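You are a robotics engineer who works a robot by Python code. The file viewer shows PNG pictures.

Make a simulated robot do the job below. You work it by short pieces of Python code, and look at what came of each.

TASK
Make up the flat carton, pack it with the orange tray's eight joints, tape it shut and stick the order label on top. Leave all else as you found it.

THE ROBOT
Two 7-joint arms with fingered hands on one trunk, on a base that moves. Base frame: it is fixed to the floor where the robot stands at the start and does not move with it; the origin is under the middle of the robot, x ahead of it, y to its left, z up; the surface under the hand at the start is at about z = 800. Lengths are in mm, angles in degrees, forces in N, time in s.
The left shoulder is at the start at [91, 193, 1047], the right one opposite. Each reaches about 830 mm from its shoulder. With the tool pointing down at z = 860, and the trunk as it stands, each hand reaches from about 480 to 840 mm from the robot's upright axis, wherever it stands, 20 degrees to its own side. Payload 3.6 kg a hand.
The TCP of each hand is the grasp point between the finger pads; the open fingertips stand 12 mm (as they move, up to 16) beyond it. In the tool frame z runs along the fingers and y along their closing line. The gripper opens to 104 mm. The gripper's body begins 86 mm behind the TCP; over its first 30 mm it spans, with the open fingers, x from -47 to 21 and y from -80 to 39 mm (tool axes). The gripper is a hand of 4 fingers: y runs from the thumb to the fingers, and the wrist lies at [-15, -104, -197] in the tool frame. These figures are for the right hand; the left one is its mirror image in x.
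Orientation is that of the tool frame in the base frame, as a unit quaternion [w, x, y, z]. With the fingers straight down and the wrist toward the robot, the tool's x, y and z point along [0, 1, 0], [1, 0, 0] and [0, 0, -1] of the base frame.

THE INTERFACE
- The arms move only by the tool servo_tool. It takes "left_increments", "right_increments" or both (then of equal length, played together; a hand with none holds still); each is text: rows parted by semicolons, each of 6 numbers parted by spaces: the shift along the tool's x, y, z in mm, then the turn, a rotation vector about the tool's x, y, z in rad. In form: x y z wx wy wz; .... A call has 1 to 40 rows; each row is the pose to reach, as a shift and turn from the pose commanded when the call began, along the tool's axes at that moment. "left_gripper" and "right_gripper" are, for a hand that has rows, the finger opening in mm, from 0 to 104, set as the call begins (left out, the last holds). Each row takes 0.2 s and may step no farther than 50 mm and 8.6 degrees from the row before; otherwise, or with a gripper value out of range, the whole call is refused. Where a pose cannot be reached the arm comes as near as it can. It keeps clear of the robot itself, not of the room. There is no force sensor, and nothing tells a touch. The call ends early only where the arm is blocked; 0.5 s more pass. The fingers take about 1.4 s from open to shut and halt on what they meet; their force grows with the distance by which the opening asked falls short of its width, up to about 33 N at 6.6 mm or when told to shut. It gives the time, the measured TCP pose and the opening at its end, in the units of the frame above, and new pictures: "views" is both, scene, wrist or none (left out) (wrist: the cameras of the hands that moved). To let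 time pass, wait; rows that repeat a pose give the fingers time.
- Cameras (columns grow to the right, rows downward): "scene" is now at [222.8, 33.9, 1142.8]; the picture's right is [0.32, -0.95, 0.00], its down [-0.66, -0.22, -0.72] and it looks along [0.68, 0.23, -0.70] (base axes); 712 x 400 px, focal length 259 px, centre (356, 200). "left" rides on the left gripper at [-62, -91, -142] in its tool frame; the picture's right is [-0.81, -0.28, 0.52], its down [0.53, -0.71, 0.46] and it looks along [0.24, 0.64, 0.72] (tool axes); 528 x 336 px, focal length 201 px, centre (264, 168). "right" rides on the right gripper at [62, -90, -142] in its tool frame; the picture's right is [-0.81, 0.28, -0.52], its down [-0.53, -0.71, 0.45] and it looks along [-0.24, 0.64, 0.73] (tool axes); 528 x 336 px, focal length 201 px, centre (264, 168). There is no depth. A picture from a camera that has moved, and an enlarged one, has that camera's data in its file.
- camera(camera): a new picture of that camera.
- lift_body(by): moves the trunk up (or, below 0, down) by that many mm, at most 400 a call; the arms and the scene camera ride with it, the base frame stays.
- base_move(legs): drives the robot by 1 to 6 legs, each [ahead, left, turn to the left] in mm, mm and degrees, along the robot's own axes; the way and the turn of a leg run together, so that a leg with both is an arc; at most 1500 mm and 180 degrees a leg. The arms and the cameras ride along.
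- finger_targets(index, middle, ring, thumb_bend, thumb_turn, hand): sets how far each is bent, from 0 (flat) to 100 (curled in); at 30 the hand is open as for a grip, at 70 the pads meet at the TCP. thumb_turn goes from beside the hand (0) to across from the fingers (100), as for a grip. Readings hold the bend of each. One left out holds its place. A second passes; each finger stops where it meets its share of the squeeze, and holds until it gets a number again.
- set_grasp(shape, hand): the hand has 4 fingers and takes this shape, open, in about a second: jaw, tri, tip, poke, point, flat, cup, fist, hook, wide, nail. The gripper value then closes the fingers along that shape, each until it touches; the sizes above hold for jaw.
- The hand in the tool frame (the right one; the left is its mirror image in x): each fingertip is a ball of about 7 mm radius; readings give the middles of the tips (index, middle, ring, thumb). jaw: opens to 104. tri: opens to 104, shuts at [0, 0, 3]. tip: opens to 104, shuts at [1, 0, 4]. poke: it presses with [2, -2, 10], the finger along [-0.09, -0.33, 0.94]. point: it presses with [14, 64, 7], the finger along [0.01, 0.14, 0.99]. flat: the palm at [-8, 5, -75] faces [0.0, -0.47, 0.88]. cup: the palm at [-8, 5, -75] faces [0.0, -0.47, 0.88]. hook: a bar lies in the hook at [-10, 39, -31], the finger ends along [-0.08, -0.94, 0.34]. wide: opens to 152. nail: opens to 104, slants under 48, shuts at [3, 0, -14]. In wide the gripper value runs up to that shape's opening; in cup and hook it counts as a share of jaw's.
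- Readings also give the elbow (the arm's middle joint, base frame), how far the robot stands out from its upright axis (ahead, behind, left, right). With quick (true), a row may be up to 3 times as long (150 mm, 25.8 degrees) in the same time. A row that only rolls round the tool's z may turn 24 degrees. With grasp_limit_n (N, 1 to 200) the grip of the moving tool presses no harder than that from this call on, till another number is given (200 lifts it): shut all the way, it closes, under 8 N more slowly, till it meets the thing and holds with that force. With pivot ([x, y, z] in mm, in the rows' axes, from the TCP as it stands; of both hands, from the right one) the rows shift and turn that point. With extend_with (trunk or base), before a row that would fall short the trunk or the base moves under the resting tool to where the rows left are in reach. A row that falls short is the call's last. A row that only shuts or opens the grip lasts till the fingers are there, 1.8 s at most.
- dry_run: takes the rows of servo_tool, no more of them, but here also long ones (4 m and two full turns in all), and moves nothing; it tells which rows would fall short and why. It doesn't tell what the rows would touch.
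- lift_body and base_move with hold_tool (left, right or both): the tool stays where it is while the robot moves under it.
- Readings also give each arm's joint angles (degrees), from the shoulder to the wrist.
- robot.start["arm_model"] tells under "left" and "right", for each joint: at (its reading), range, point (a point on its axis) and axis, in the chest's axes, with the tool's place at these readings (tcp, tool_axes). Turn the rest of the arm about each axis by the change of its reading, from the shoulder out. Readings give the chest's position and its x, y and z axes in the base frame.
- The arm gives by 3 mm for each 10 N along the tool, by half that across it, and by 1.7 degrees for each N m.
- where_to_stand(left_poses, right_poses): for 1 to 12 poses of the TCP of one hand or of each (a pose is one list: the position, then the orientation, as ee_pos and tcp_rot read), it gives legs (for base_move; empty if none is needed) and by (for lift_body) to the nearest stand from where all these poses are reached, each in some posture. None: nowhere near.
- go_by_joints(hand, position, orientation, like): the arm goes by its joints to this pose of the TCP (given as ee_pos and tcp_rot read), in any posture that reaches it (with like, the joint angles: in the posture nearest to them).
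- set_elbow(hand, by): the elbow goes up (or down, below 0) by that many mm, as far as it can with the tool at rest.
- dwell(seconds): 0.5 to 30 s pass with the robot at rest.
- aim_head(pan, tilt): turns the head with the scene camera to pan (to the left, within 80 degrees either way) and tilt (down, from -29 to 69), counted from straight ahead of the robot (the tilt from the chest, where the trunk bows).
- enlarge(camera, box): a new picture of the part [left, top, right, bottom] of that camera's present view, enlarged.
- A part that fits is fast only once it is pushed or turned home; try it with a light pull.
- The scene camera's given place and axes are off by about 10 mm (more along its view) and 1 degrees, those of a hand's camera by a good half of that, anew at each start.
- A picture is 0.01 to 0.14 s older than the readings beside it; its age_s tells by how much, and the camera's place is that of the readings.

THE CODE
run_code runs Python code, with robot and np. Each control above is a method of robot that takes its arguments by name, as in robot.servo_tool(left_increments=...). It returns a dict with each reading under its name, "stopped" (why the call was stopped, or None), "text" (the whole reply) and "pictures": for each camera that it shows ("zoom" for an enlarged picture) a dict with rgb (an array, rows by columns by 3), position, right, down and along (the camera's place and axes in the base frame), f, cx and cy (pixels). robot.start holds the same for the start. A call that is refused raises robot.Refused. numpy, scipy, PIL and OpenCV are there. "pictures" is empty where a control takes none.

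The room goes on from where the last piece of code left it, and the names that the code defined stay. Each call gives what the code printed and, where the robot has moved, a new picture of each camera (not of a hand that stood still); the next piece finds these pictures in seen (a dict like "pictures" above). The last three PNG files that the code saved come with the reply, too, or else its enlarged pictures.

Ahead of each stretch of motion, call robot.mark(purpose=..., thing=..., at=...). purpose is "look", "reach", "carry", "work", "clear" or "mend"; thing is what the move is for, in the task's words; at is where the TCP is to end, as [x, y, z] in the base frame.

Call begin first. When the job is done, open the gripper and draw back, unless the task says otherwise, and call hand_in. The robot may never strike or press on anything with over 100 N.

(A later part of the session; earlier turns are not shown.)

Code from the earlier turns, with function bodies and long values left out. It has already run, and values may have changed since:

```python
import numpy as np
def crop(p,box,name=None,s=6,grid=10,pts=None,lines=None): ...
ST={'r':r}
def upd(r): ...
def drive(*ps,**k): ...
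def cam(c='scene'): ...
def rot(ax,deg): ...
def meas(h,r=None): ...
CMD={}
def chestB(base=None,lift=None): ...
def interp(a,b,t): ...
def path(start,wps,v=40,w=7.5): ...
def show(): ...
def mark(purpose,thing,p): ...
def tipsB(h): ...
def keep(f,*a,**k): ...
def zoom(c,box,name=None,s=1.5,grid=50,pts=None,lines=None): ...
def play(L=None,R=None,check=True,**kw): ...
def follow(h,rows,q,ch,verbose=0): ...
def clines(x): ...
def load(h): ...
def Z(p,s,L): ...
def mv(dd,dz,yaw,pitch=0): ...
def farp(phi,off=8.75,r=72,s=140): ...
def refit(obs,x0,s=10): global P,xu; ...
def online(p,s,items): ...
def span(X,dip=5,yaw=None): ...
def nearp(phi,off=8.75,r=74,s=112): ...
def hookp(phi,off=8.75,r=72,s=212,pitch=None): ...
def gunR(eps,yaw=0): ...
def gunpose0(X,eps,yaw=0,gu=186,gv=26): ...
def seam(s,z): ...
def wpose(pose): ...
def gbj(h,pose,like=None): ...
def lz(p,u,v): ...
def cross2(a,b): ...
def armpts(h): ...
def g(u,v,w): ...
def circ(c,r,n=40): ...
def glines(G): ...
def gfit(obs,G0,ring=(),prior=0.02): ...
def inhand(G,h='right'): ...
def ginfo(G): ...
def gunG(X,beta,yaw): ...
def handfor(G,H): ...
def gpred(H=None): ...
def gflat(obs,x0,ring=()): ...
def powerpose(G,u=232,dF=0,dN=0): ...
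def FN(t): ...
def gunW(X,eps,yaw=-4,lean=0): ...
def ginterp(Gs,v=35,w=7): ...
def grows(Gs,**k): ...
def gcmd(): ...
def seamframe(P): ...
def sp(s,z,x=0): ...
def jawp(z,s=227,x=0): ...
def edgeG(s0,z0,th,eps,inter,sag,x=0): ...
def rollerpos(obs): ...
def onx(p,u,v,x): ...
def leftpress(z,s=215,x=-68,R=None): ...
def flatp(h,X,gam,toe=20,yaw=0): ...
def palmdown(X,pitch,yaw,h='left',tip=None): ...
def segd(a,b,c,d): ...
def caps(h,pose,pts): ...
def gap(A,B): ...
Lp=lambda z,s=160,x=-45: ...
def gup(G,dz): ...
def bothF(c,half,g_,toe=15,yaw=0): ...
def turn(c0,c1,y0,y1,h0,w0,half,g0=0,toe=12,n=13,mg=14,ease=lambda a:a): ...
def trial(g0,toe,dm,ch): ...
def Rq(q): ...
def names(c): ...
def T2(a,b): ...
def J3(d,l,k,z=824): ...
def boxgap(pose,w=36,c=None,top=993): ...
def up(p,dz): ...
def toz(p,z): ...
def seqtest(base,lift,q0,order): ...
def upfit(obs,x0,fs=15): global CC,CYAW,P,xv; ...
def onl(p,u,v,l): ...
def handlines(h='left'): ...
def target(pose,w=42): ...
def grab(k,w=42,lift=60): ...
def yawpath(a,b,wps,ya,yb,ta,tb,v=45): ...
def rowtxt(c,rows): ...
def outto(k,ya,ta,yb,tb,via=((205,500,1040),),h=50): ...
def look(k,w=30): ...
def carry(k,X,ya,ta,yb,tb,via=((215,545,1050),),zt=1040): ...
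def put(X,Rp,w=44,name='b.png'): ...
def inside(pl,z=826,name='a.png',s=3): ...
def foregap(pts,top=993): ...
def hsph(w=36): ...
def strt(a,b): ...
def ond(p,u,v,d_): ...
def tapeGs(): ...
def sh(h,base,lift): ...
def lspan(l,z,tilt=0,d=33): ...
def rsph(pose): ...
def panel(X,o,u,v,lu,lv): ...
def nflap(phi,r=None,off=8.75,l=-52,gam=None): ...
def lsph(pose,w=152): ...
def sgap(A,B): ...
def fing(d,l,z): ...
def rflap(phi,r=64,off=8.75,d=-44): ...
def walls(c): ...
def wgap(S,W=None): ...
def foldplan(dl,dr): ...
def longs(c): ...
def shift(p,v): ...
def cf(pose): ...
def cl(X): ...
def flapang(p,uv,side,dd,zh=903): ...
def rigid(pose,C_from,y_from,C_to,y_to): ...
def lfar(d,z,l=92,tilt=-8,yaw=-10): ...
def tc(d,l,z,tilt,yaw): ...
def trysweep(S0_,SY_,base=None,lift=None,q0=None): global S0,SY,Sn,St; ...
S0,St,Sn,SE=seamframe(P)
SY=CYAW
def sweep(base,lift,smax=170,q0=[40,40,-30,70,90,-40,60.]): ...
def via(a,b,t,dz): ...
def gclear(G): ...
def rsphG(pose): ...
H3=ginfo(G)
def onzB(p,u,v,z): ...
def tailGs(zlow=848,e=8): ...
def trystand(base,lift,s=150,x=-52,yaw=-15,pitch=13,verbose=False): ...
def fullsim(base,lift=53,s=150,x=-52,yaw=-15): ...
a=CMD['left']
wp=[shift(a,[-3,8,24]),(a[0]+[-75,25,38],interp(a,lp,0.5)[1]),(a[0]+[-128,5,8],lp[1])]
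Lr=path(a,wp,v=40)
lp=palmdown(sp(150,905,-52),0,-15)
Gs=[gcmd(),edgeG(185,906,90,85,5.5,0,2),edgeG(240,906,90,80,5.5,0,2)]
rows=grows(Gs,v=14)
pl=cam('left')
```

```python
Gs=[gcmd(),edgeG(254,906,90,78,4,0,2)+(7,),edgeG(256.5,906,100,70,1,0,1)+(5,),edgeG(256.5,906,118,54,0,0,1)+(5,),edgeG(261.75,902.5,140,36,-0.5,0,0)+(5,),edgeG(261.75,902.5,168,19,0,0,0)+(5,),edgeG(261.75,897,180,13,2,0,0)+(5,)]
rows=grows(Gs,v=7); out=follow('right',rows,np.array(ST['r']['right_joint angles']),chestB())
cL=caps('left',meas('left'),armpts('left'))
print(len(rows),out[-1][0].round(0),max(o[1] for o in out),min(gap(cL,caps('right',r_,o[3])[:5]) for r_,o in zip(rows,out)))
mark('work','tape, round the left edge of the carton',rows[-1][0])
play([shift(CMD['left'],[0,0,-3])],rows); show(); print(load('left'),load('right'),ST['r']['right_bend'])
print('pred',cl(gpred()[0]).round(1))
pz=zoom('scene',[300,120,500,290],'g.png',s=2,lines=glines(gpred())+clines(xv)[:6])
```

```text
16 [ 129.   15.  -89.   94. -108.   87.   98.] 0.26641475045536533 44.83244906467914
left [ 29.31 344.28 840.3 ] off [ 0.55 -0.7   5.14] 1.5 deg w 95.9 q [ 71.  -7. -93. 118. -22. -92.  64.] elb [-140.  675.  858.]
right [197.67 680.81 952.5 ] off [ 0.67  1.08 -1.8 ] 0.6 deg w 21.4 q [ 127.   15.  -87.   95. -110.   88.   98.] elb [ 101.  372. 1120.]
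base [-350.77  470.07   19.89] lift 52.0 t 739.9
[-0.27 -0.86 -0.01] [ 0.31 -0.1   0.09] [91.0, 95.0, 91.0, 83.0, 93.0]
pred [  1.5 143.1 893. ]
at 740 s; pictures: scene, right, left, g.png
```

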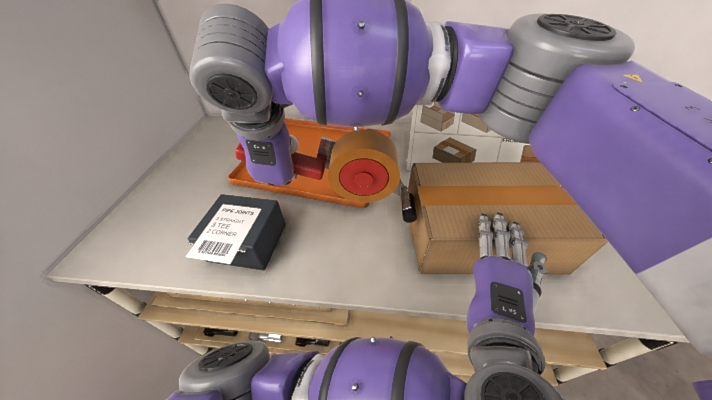

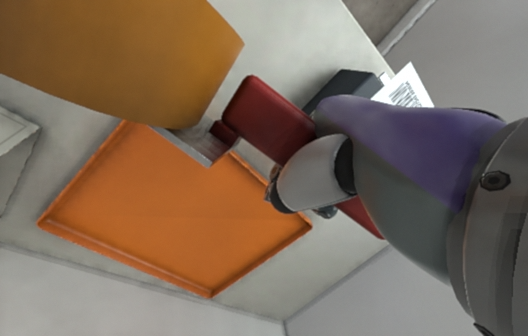

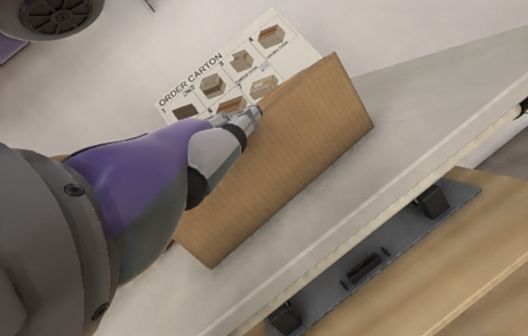

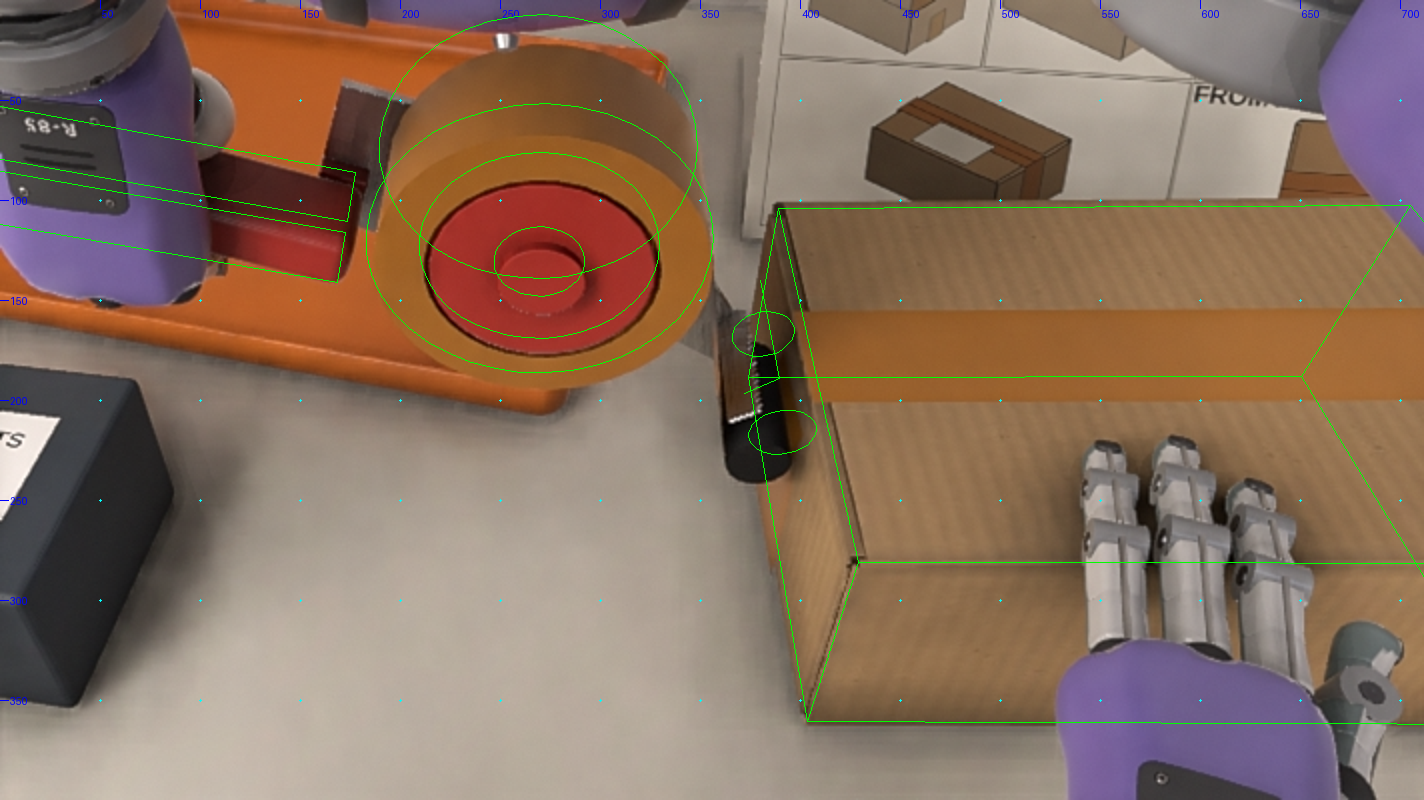

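```python
pr=cam('right')
G=gfit(Z(pz,2,[('roller',757,461),('cap',543,283),('bladeT',760,413),('rootT',728,422),('hsTL',338,278)])+Z(pr,2,[('hsTR',497,157)]),gpred(),ring=[(pz,u/2,v/2) for u,v in [(428,265),(659,265),(543,182),(543,355),(460,208),(625,325)]],prior=0.1)
H4=ginfo(G); print(cl(G[0]).round(1),'H3',H3[0].round(1))
Rl=rot([0,0,1],SY).T@G[1]; print('eps',np.degrees(np.arctan2(-Rl[2,0],-Rl[1,0])).round(1),'axis w',(-Rl[:,2]).round(3))
pz2=zoom('scene',[380,170,450,250],'g.png',s=2,lines=glines(G))
pz3=zoom('scene',[380,170,450,250],'g2.png',s=2)
```

```text
resid [ 0. -0. -0.  1.  0. -1. -1. -0. -1. -0. -2. -0. -1. -1. -0. -1. -1. -2.]
roller [156.2 466.2 877.8] u [-0.08  0.95  0.32] w [-1.   -0.07 -0.03] | in hand [220.4  64.4 -25.7] [31.1 -3.7  9.8]
[  2.  149.5 877.8] H3 [224.5  50.6 -33.8]
eps 18.5 axis w [-1.    0.01 -0.03]
at 740 s; pictures: g.png, g2.png
```

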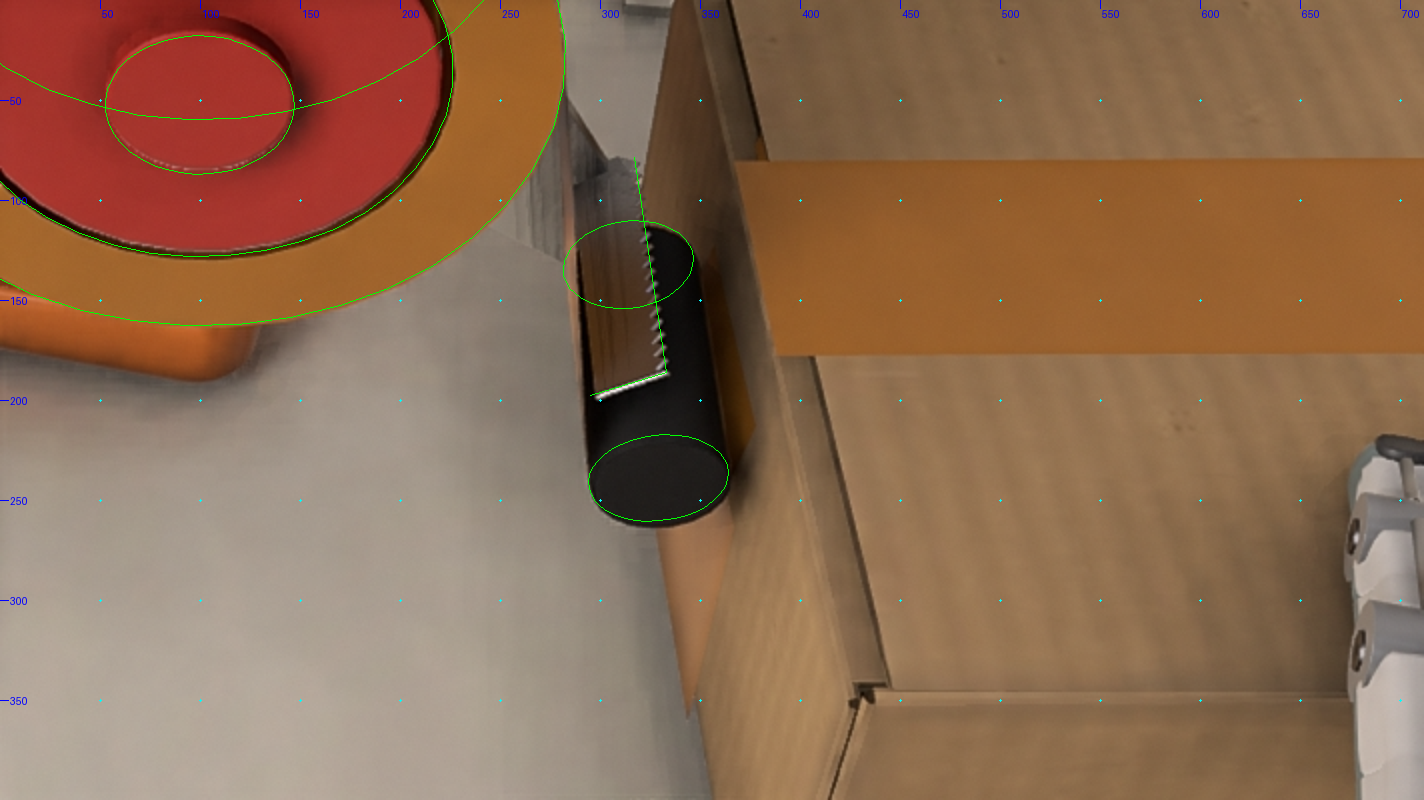

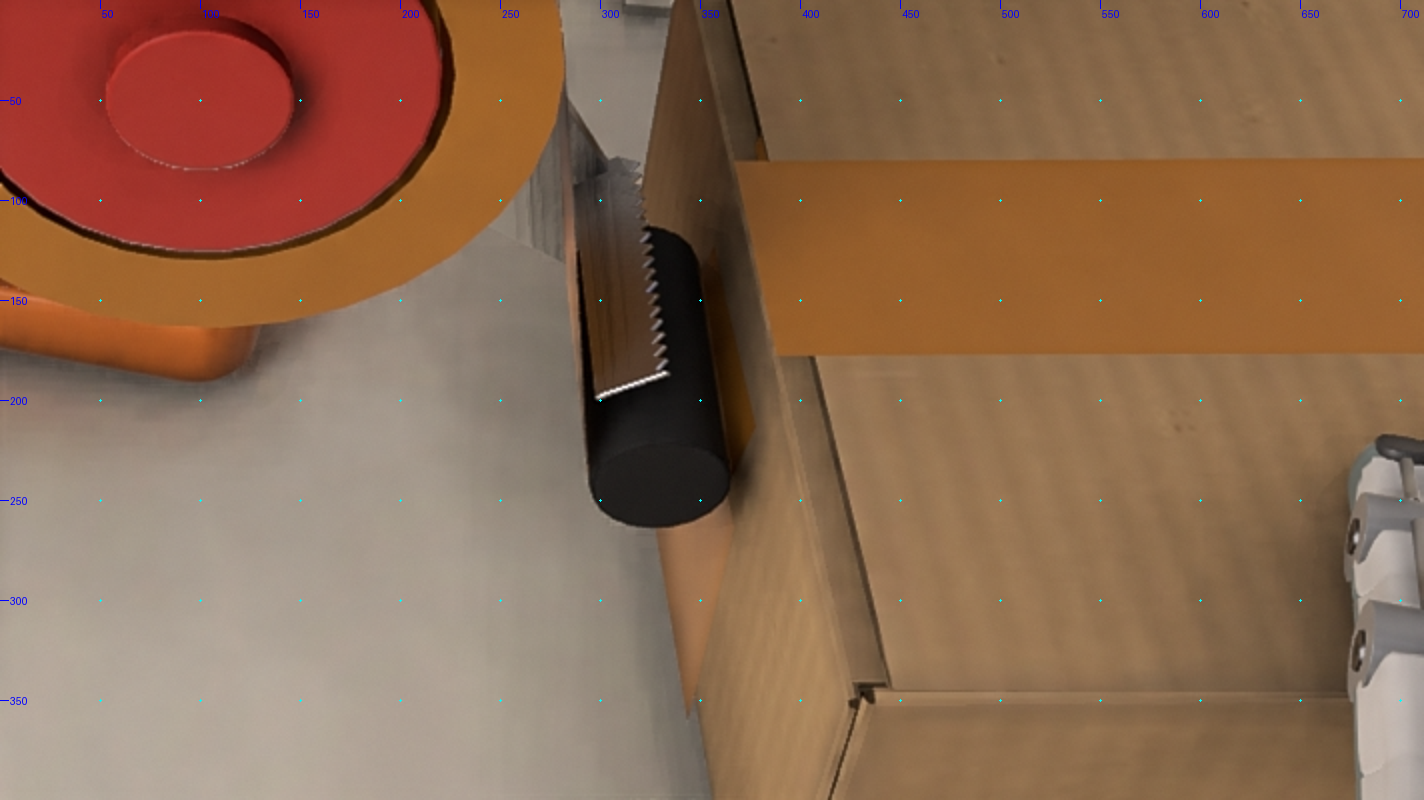

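```python
Hn=H4
Gs=[gcmd(),edgeG(261.75,895,180,10,-2,0,1)+(10,),edgeG(261.75,895,180,10,5.5,-4,1)+(3,)]
rows=grows(Gs,v=8); out=follow('right',rows,np.array(ST['r']['right_joint angles']),chestB())
print(len(rows),out[-1][0].round(0),max(o[1] for o in out))
mark('work','tape, down the left end wall of the carton',rows[-1][0])
play(None,rows); show(); print(load('left'),load('right'),ST['r']['right_bend'])
print('pred',cl(gpred()[0]).round(1))
pz=zoom('scene',[300,120,500,290],'g.png',s=2,lines=glines(gpred())+clines(xv)[:6])
pz3=zoom('scene',[380,170,450,250],'g2.png',s=2)
```

```text
6 [ 131.   10.  -94.   89. -103.   89.   95.] 0.030023713338724823
left [ 29.3 344.6 840.7] off [ 0.55 -0.38  5.54] 1.7 deg w 95.9 q [ 71.  -7. -93. 118. -22. -92.  63.] elb [-140.  678.  859.]
right [196.35 680.65 939.4 ] off [ 0.29  2.57 -0.29] 0.5 deg w 22.1 q [ 127.   10.  -90.   88. -107.   93.   94.] elb [  93.  400. 1122.]
base [-350.67  470.11   19.89] lift 52.0 t 741.6
[-0.3  -0.92 -0.08] [ 0.24  0.04 -0.15] [91.0, 95.0, 92.0, 84.0, 92.0]
pred [  0.5 140.6 897.1]
at 742 s; pictures: scene, right, g.png, g2.png
```

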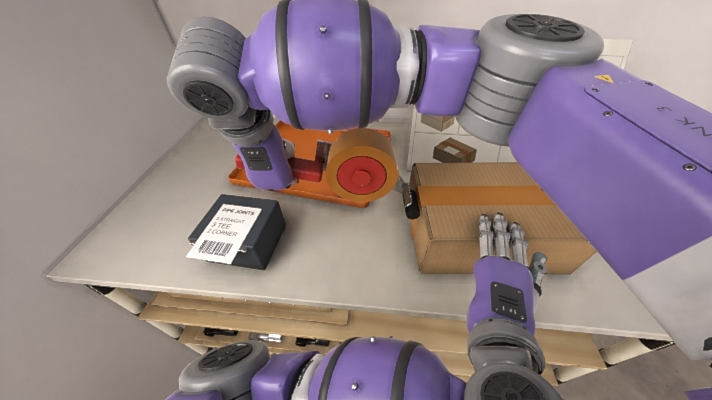

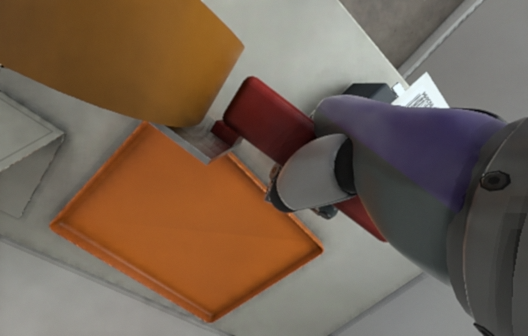

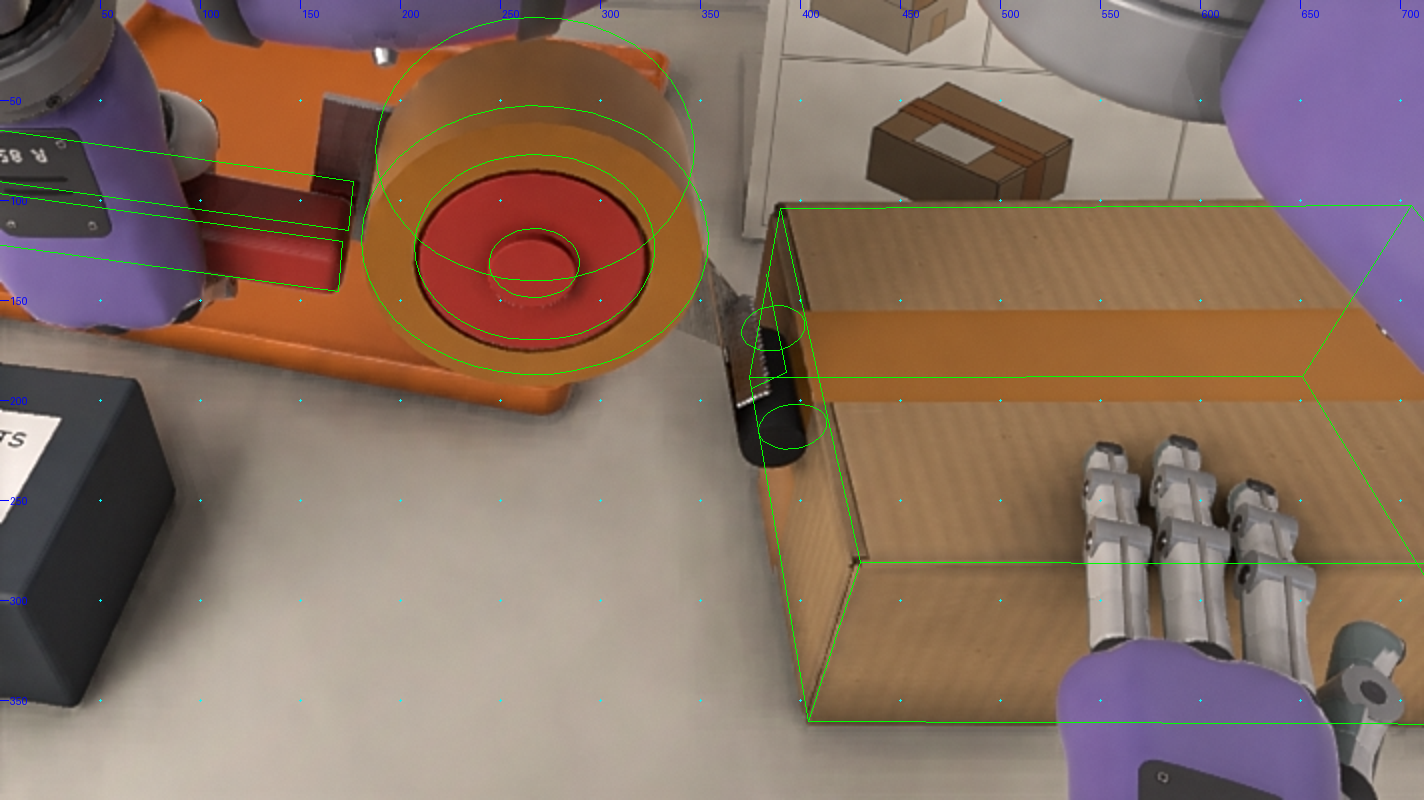

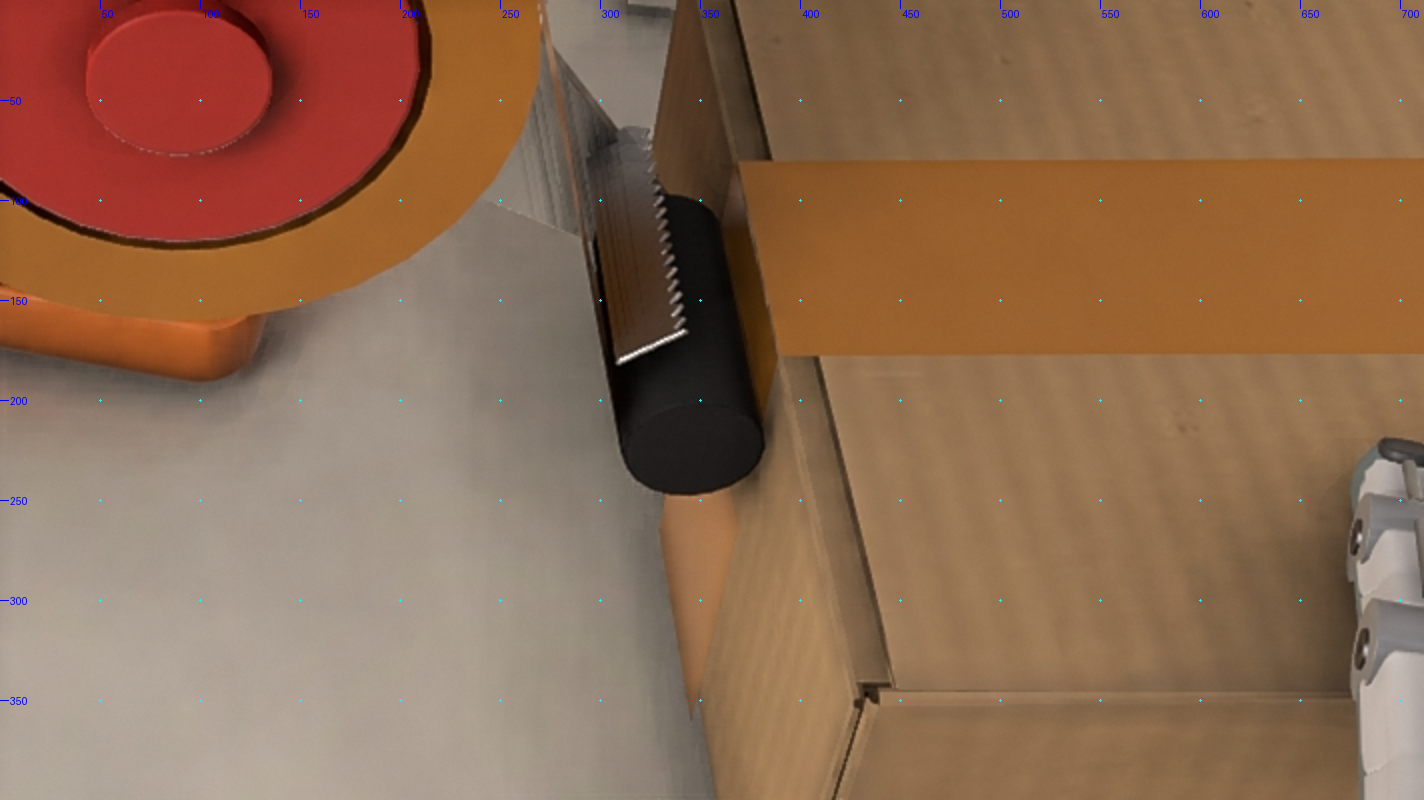

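```python
pr=cam('right')
G=gfit(Z(pz,2,[('roller',773,445),('cap',532,272),('bladeT',769,394),('rootT',738,405),('hsTL',335,289)])+Z(pr,2,[('hsTR',500,160)]),gpred(),ring=[(pz,u/2,v/2) for u,v in [(417,258),(649,258),(533,171),(533,350)]],prior=0.1)
c_=cl(G[0]); print(c_.round(1)); dz=850-c_[2]; print(dz)
G0=gcmd(); Gs=[G0,(G0[0]+[0,0,dz]-0.5*St,G0[1])]
rows=grows(Gs,v=6); print(min(round(c[2]-r) for c,r in rsphG(rows[-1])[:17]))
mark('work','tape, down the left end wall of the carton',rows[-1][0])
play(None,rows); show(); print(load('left'),load('right'),ST['r']['right_bend'])
print('pred',cl(gpred()[0]).round(1))
pz=zoom('scene',[300,120,500,290],'g.png',s=2,lines=glines(gpred())+clines(xv)[:6])
pz3=zoom('scene',[380,170,450,250],'g2.png',s=2)
```

```text
resid [ 0. -0. -0.  1.  0. -1. -1.  0. -1. -0. -4. -1. -1.  0. -1. -1.]
[  2.2 145.4 885.2]
-35.20587199275997
881
left [ 29.3 344.6 840.5] off [ 0.55 -0.38  5.34] 1.4 deg w 0.2 q [ 71.  -7. -93. 118. -22. -92.  63.] elb [-139.  678.  855.]
right [195.36 681.04 904.2 ] off [-0.75  3.45 -0.28] 0.7 deg w 22.0 q [ 124.   10.  -92.   89. -110.   90.   95.] elb [  94.  399. 1104.]
base [-350.67  470.11   19.89] lift 52.0 t 743.2
[-0.23 -0.81 -0.  ] [ 0.28 -0.02 -0.29] [91.0, 95.0, 92.0, 84.0, 92.0]
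pred [ -1.3 141.4 861.5]
at 743 s; pictures: scene, right, left, g.png, g2.png
```

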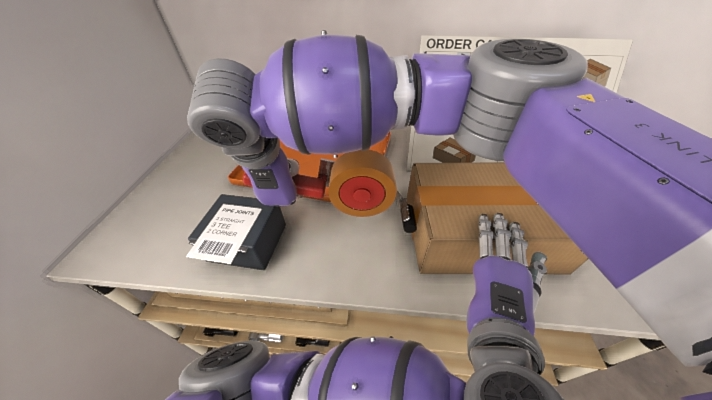

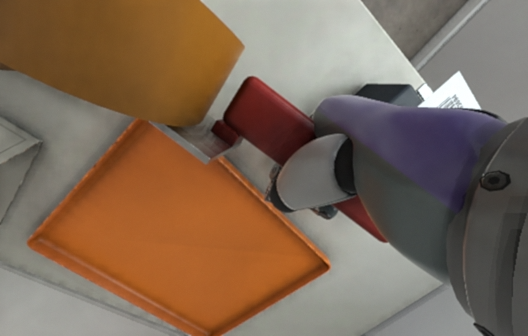

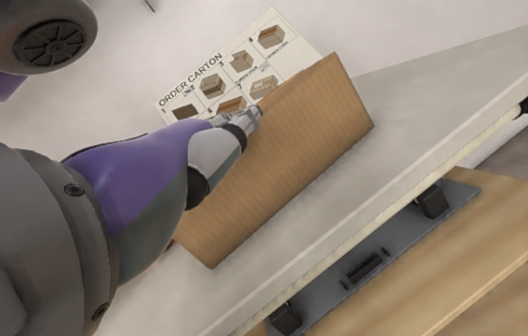

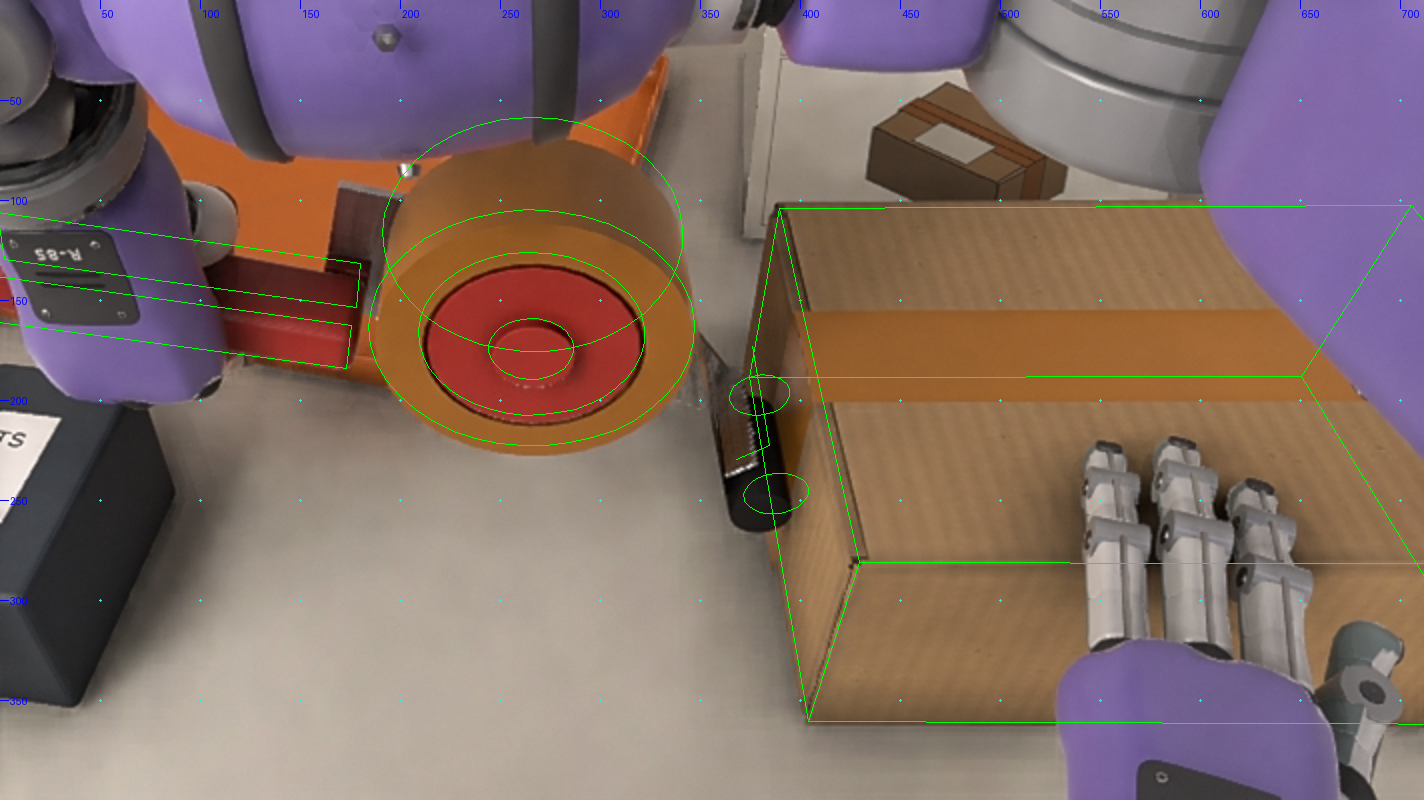

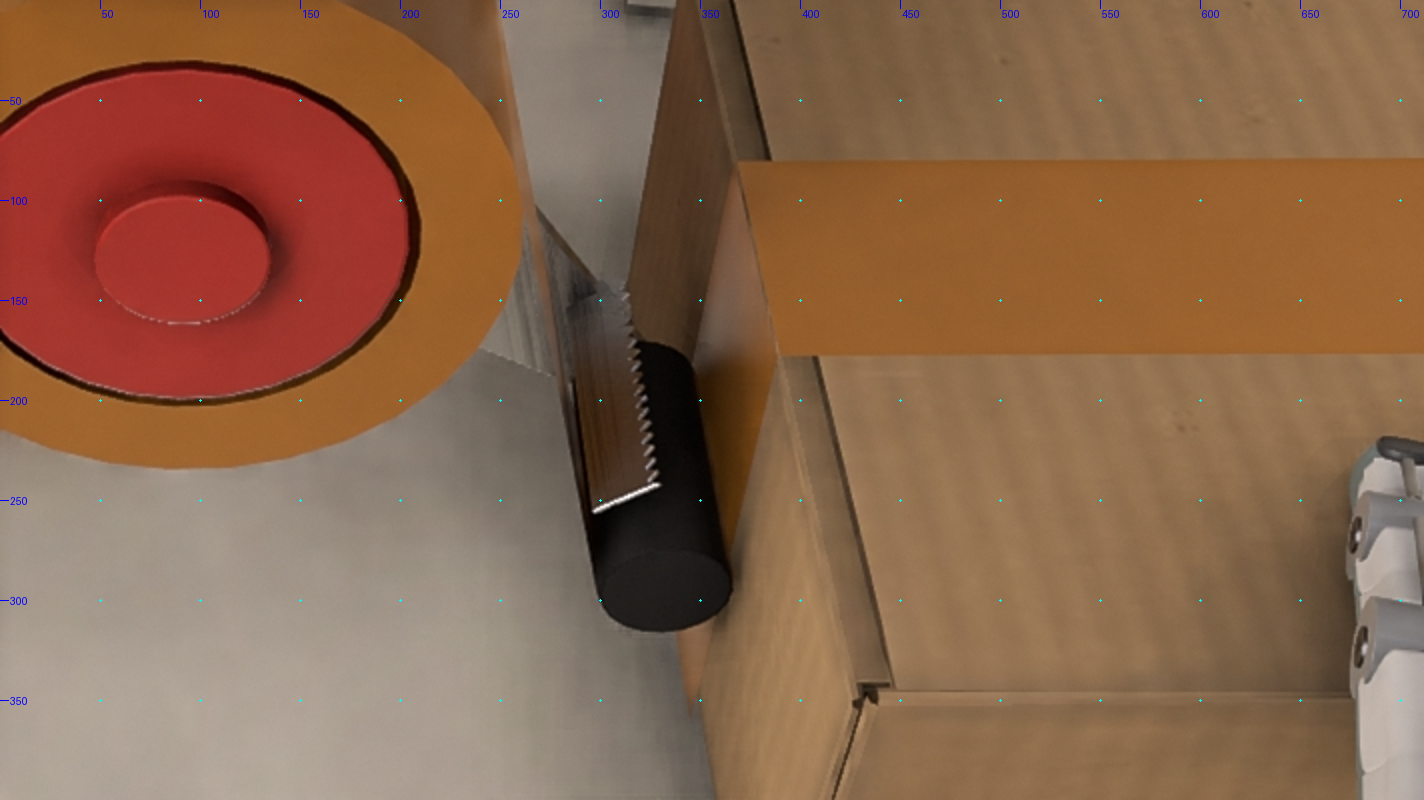

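```python
pr=cam('right')
G=gfit(Z(pz,2,[('roller',760,510),('cap',533,356),('bladeT',757,464),('rootT',725,476),('hsTL',344,366)])+Z(pr,2,[('hsTR',500,160)]),gpred(),ring=[(pz,u/2,v/2) for u,v in [(423,345),(644,345),(533,265),(533,424)]],prior=0.1)
H5=ginfo(G); print(cl(G[0]).round(1))
Gs=[gcmd(),edgeG(261.75,855,180,20,2,-3,1)+(5,),edgeG(261.75,853,180,35,0,0,1)+(5,),edgeG(261.75,851,180,51,-0.5,0,1)+(5,)]
rows=grows(Gs,v=8,w=6); out=follow('right',rows,np.array(ST['r']['right_joint angles']),chestB())
print(len(rows),out[-1][0].round(0),max(o[1] for o in out),gclear(Gs[-1][:2]))
mark('work','tape, cut at the left end wall of the carton',rows[-1][0])
play(None,rows); show(); print(load('left'),load('right'),ST['r']['right_bend'])
print('pred',cl(gpred()[0]).round(1))
pz=zoom('scene',[300,120,500,290],'g.png',s=2,lines=glines(gpred())+clines(xv)[:6])
pz3=zoom('scene',[380,170,450,250],'g2.png',s=2)
```

```text
resid [ 0.  0. -1.  1.  0. -1. -0. -0. -0. -0. -3. -1. -1.  0. -1. -1.]
roller [154.2 462.3 849.9] u [-0.08  0.97  0.23] w [-1.   -0.08  0.01] | in hand [216.   74.  -18.9] [30.1 -4.7 12.6]
[ -0.4 145.8 849.9]
8 [ 122.   46.  -73.  118. -105.   66.   99.] 0.023701678528254416 (116, 18, 0)
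left [ 29.06 344.4  840.3 ] off [ 0.3  -0.58  5.14] 1.4 deg w 96.1 q [ 71.  -7. -93. 118. -22. -92.  63.] elb [-139.  678.  855.]
right [ 202.01  604.99 1024.9 ] off [-0.36  0.57 -0.98] 0.4 deg w 22.1 q [ 121.   45.  -72.  118. -106.   67.  100.] elb [  86.  208. 1098.]
base [-350.77  470.07   19.89] lift 52.0 t 745.3
[-0.29 -0.76  0.04] [-0.17 -0.12 -0.06] [91.0, 95.0, 92.0, 84.0, 92.0]
pred [  1.  144.  850.6]
at 745 s; pictures: scene, right, left, g.png, g2.png
```

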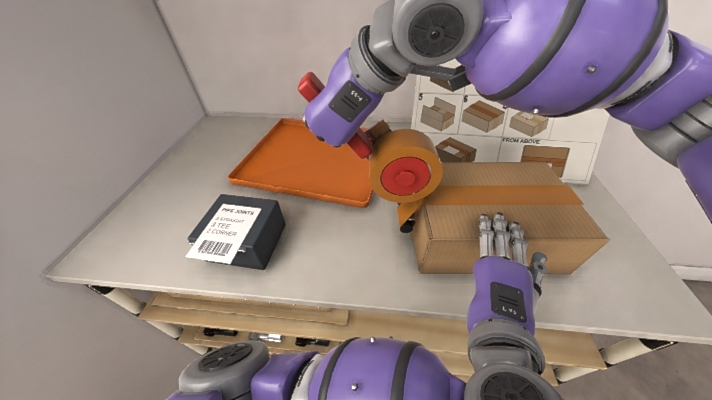

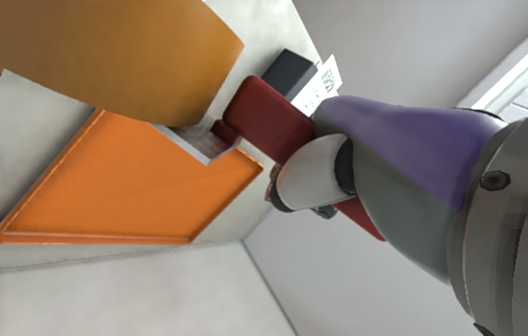

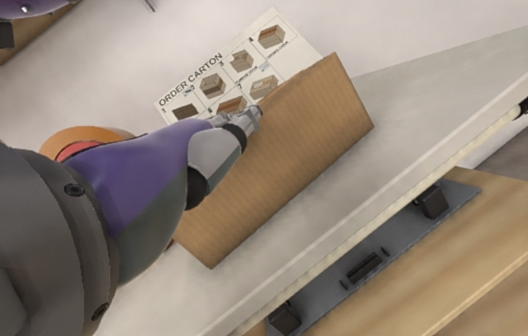

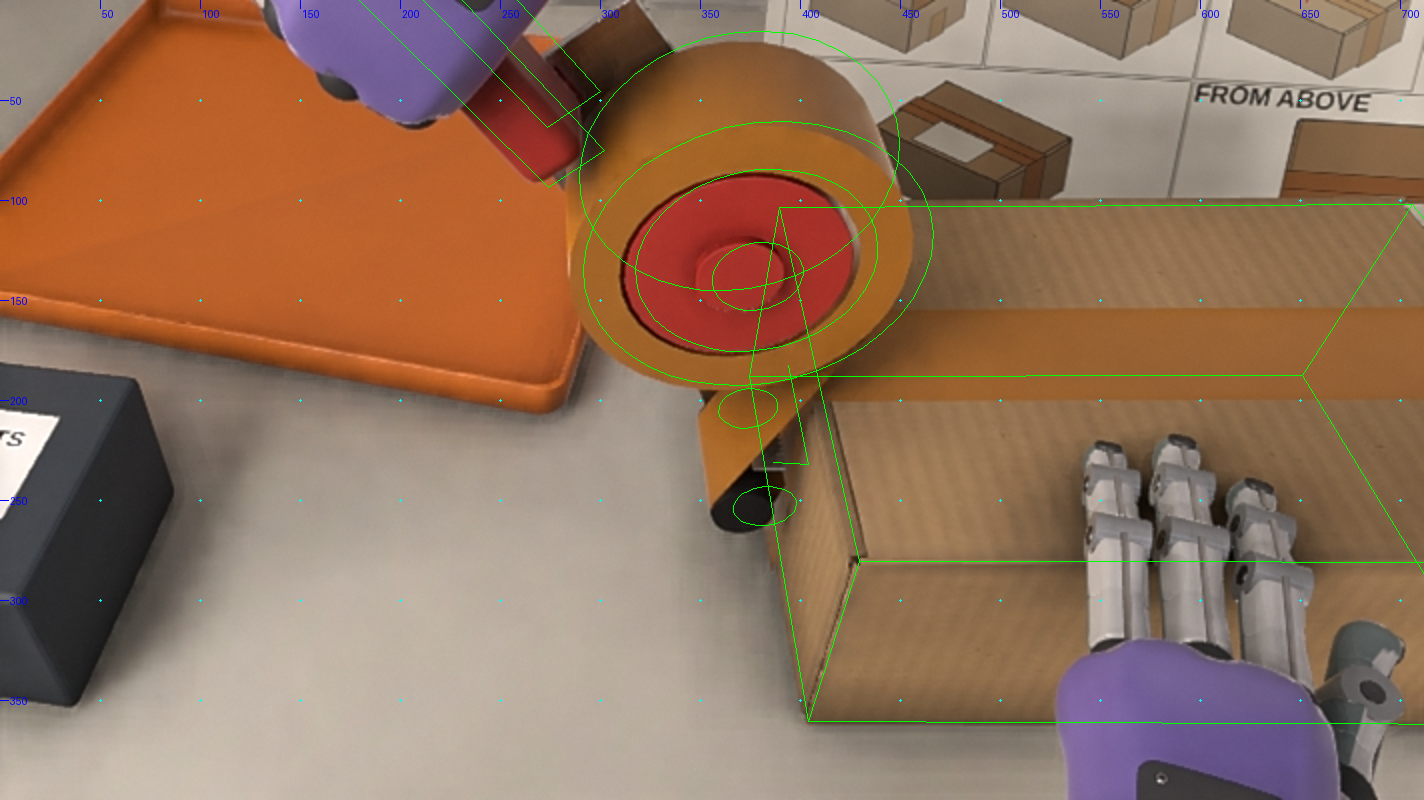

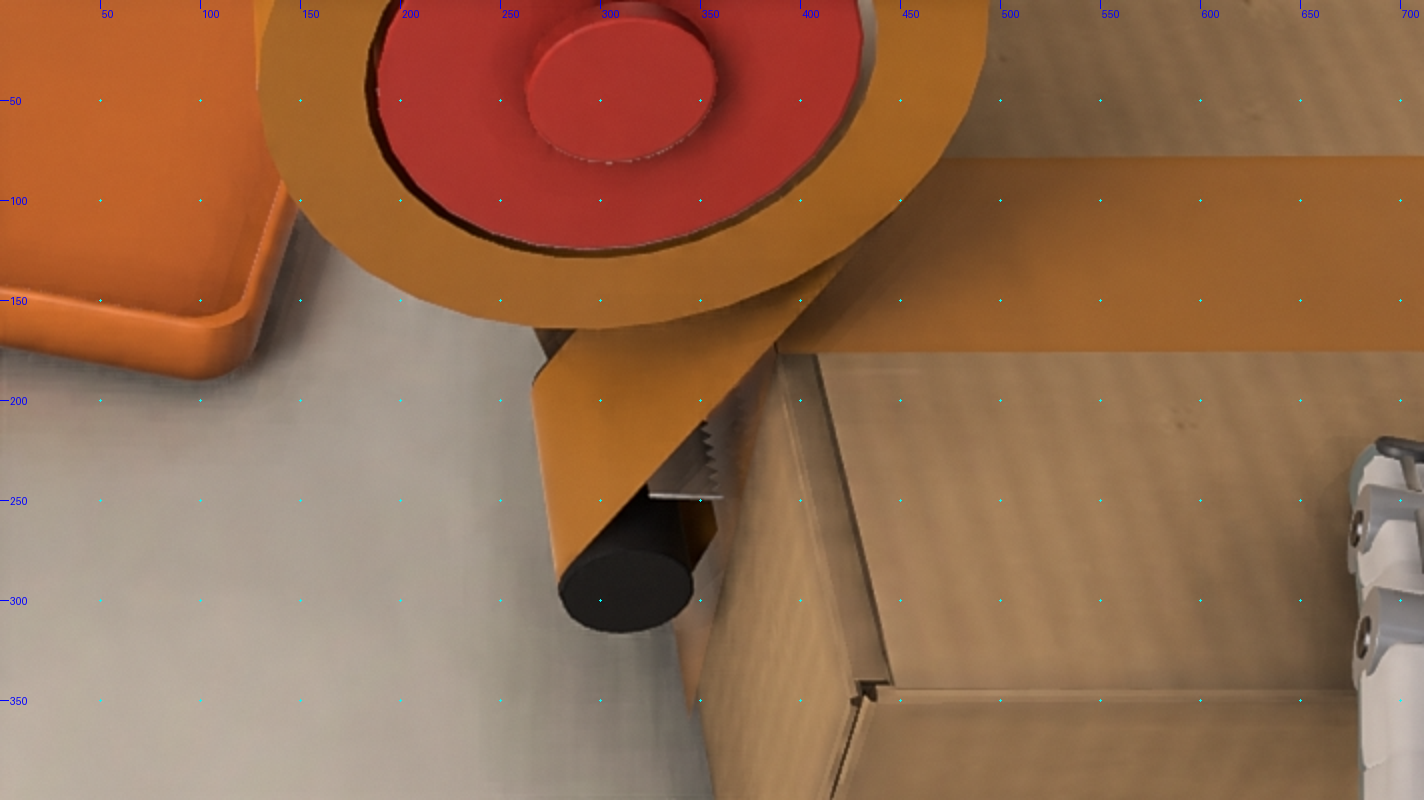

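```python
pr=cam('right')
G=gfit(Z(pz,2,[('roller',742,512),('cap',741,277),('bladeT',783,468),('rootT',753,467),('hsTL',535,180)])+Z(pr,2,[('hsTR',498,158)]),gpred(),ring=[(pz,u/2,v/2) for u,v in [(621,275),(860,245),(750,172),(730,355)]],prior=0.1)
Hn=ginfo(G); Rl=rot([0,0,1],SY).T@G[1]; print(cl(G[0]).round(1),'eps',np.degrees(np.arctan2(-Rl[2,0],-Rl[1,0])).round(1),'blade',cl(G[0]+G[1]@g(11,25.5,0)).round(1))
def bladeG(sb,zb,eps):
    G_=gunW([0,0,0],eps,SY); return sp(sb,zb,0)-G_[1]@g(11,25.5,0),G_[1]
Gs=[gcmd(),bladeG(262.5,872,57)+(4,),bladeG(262,870,63)+(4,)]
print([(cl(x[0]).round(0).tolist(),gclear(x[:2])) for x in Gs])
rows=grows(Gs,v=5,w=4)
play(None,rows); show(); print(load('left'),load('right'))
pz=zoom('scene',[300,120,500,290],'g.png',s=2,lines=glines(gpred())+clines(xv)[:6])
pz3=zoom('scene',[380,170,450,250],'g2.png',s=2)
```

```text
resid [-0. -0.  0.  1.  1.  0. -1. -0.  0.  0.  0.  1.  0.  0. -0.  0.]
roller [154.8 470.2 846.8] u [-0.06  0.6   0.8 ] w [-0.99 -0.13  0.02] | in hand [215.5  72.3 -21.1] [28.4 -5.  11.4]
[  1.  153.7 846.8] eps 52.7 blade [  2.  140.1 871. ]
[([1.0, 154.0, 847.0], (113, 17, 7)), ([0.0, 148.0, 849.0], (116, 15, 1)), ([0.0, 150.0, 849.0], (115, 12, 0))]
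left [ 29.3 344.6 839.9] off [ 0.55 -0.38  4.74] 1.4 deg w 0.0 q [ 71.  -7. -93. 118. -22. -92.  63.] elb [-139.  677.  857.]
right [ 205.47  567.34 1051.5 ] off [-1.25  2.8   3.68] 0.5 deg w 22.0 q [ 117.   56.  -66.  124. -104.   58.  101.] elb [  61.  154. 1092.]
base [-350.8   470.17   19.9 ] lift 52.0 t 746.6
[-0.29 -0.76  0.04] [ 0.27  0.01 -0.11]
at 747 s; pictures: scene, right, left, g.png, g2.png
```

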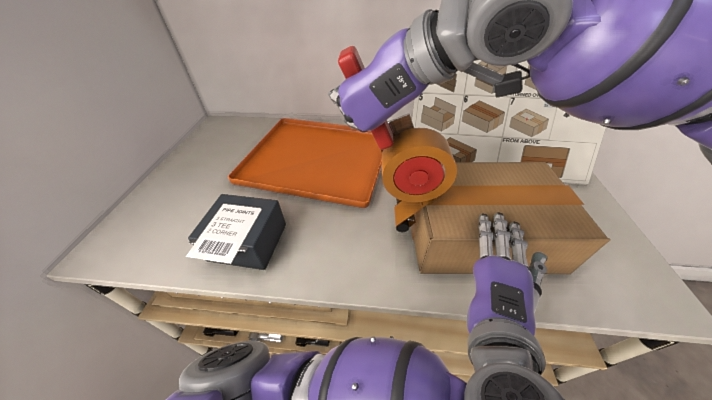

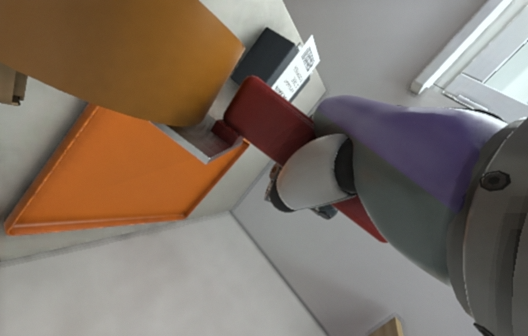

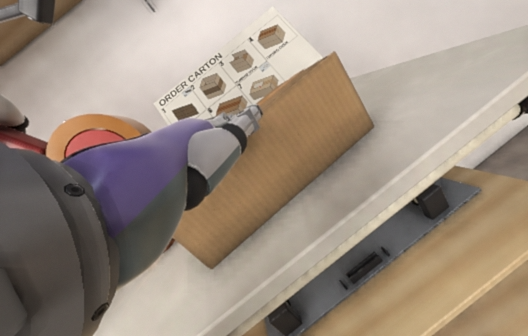

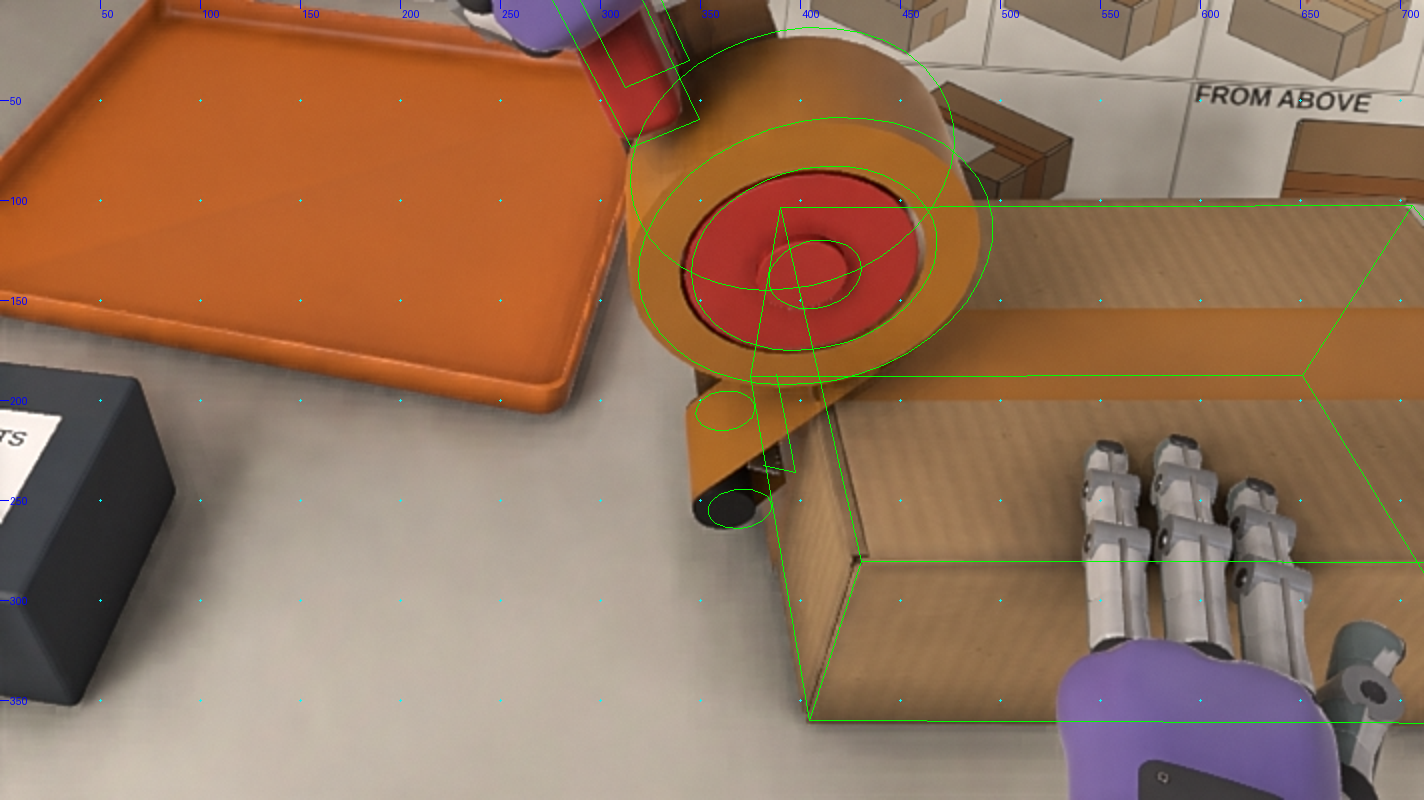

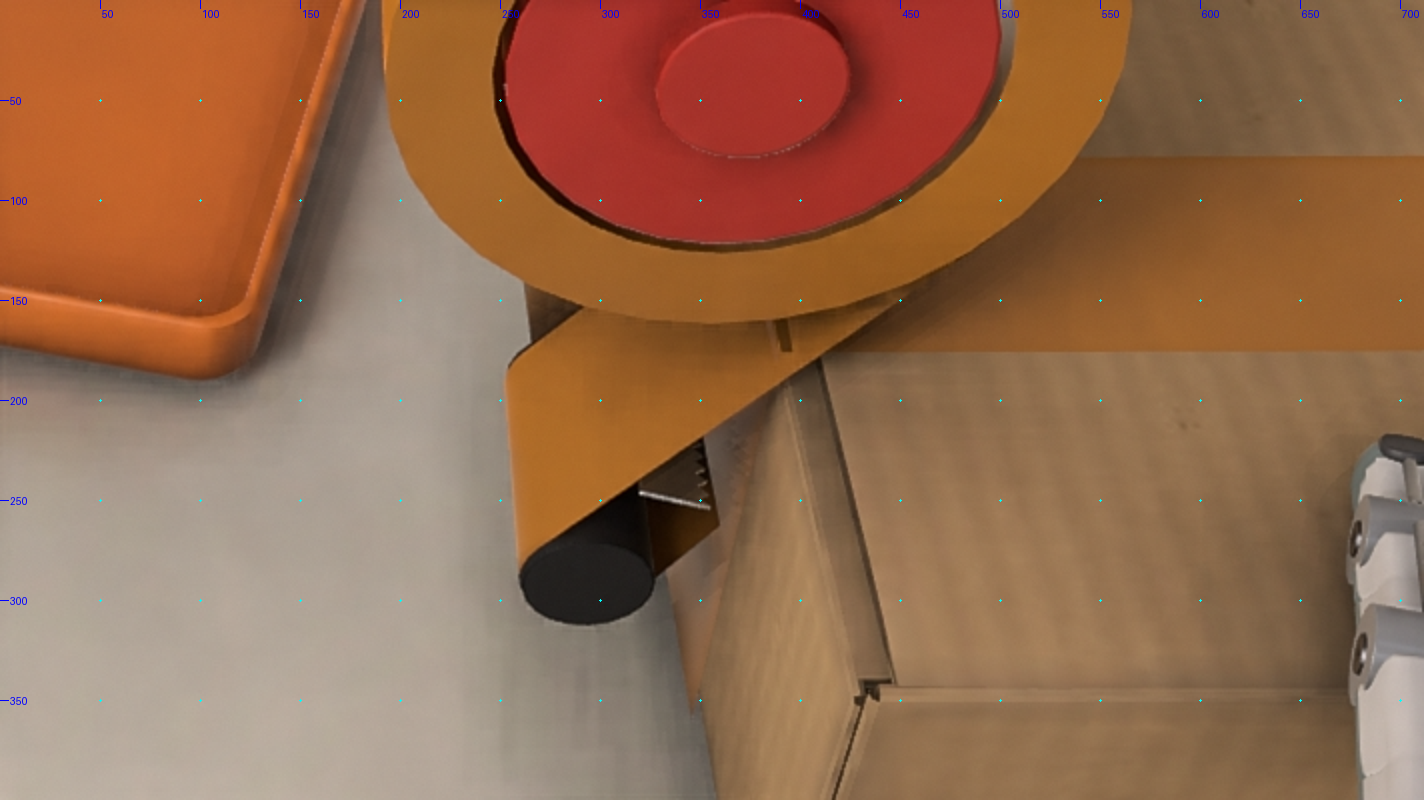

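```python
G0=gcmd(); Gs=[G0,(G0[0]+20*St+[0,0,-1],G0[1])]
rows=grows(Gs,v=7)
mark('work','tape, cut at the left end wall of the carton',rows[-1][0])
play(None,rows); show(); print(load('left'),load('right'))
pz3=zoom('scene',[370,170,450,250],'g2.png',s=2)
```

```text
left [ 29.11 343.36 839.7 ] off [ 0.36 -1.62  4.54] 1.6 deg w 95.5 q [ 71.  -7. -93. 118. -22. -93.  63.] elb [-139.  677.  857.]
right [ 205.08  583.78 1045.9 ] off [ 0.07 -0.69 -0.92] 0.2 deg w 22.0 q [ 118.   53.  -68.  123. -107.   59.  103.] elb [  67.  168. 1090.]
base [-350.77  470.07   19.88] lift 52.0 t 747.7
[-0.29 -0.86  0.08] [-0.11  0.01 -0.04]
at 748 s; pictures: scene, right, left, g2.png
```

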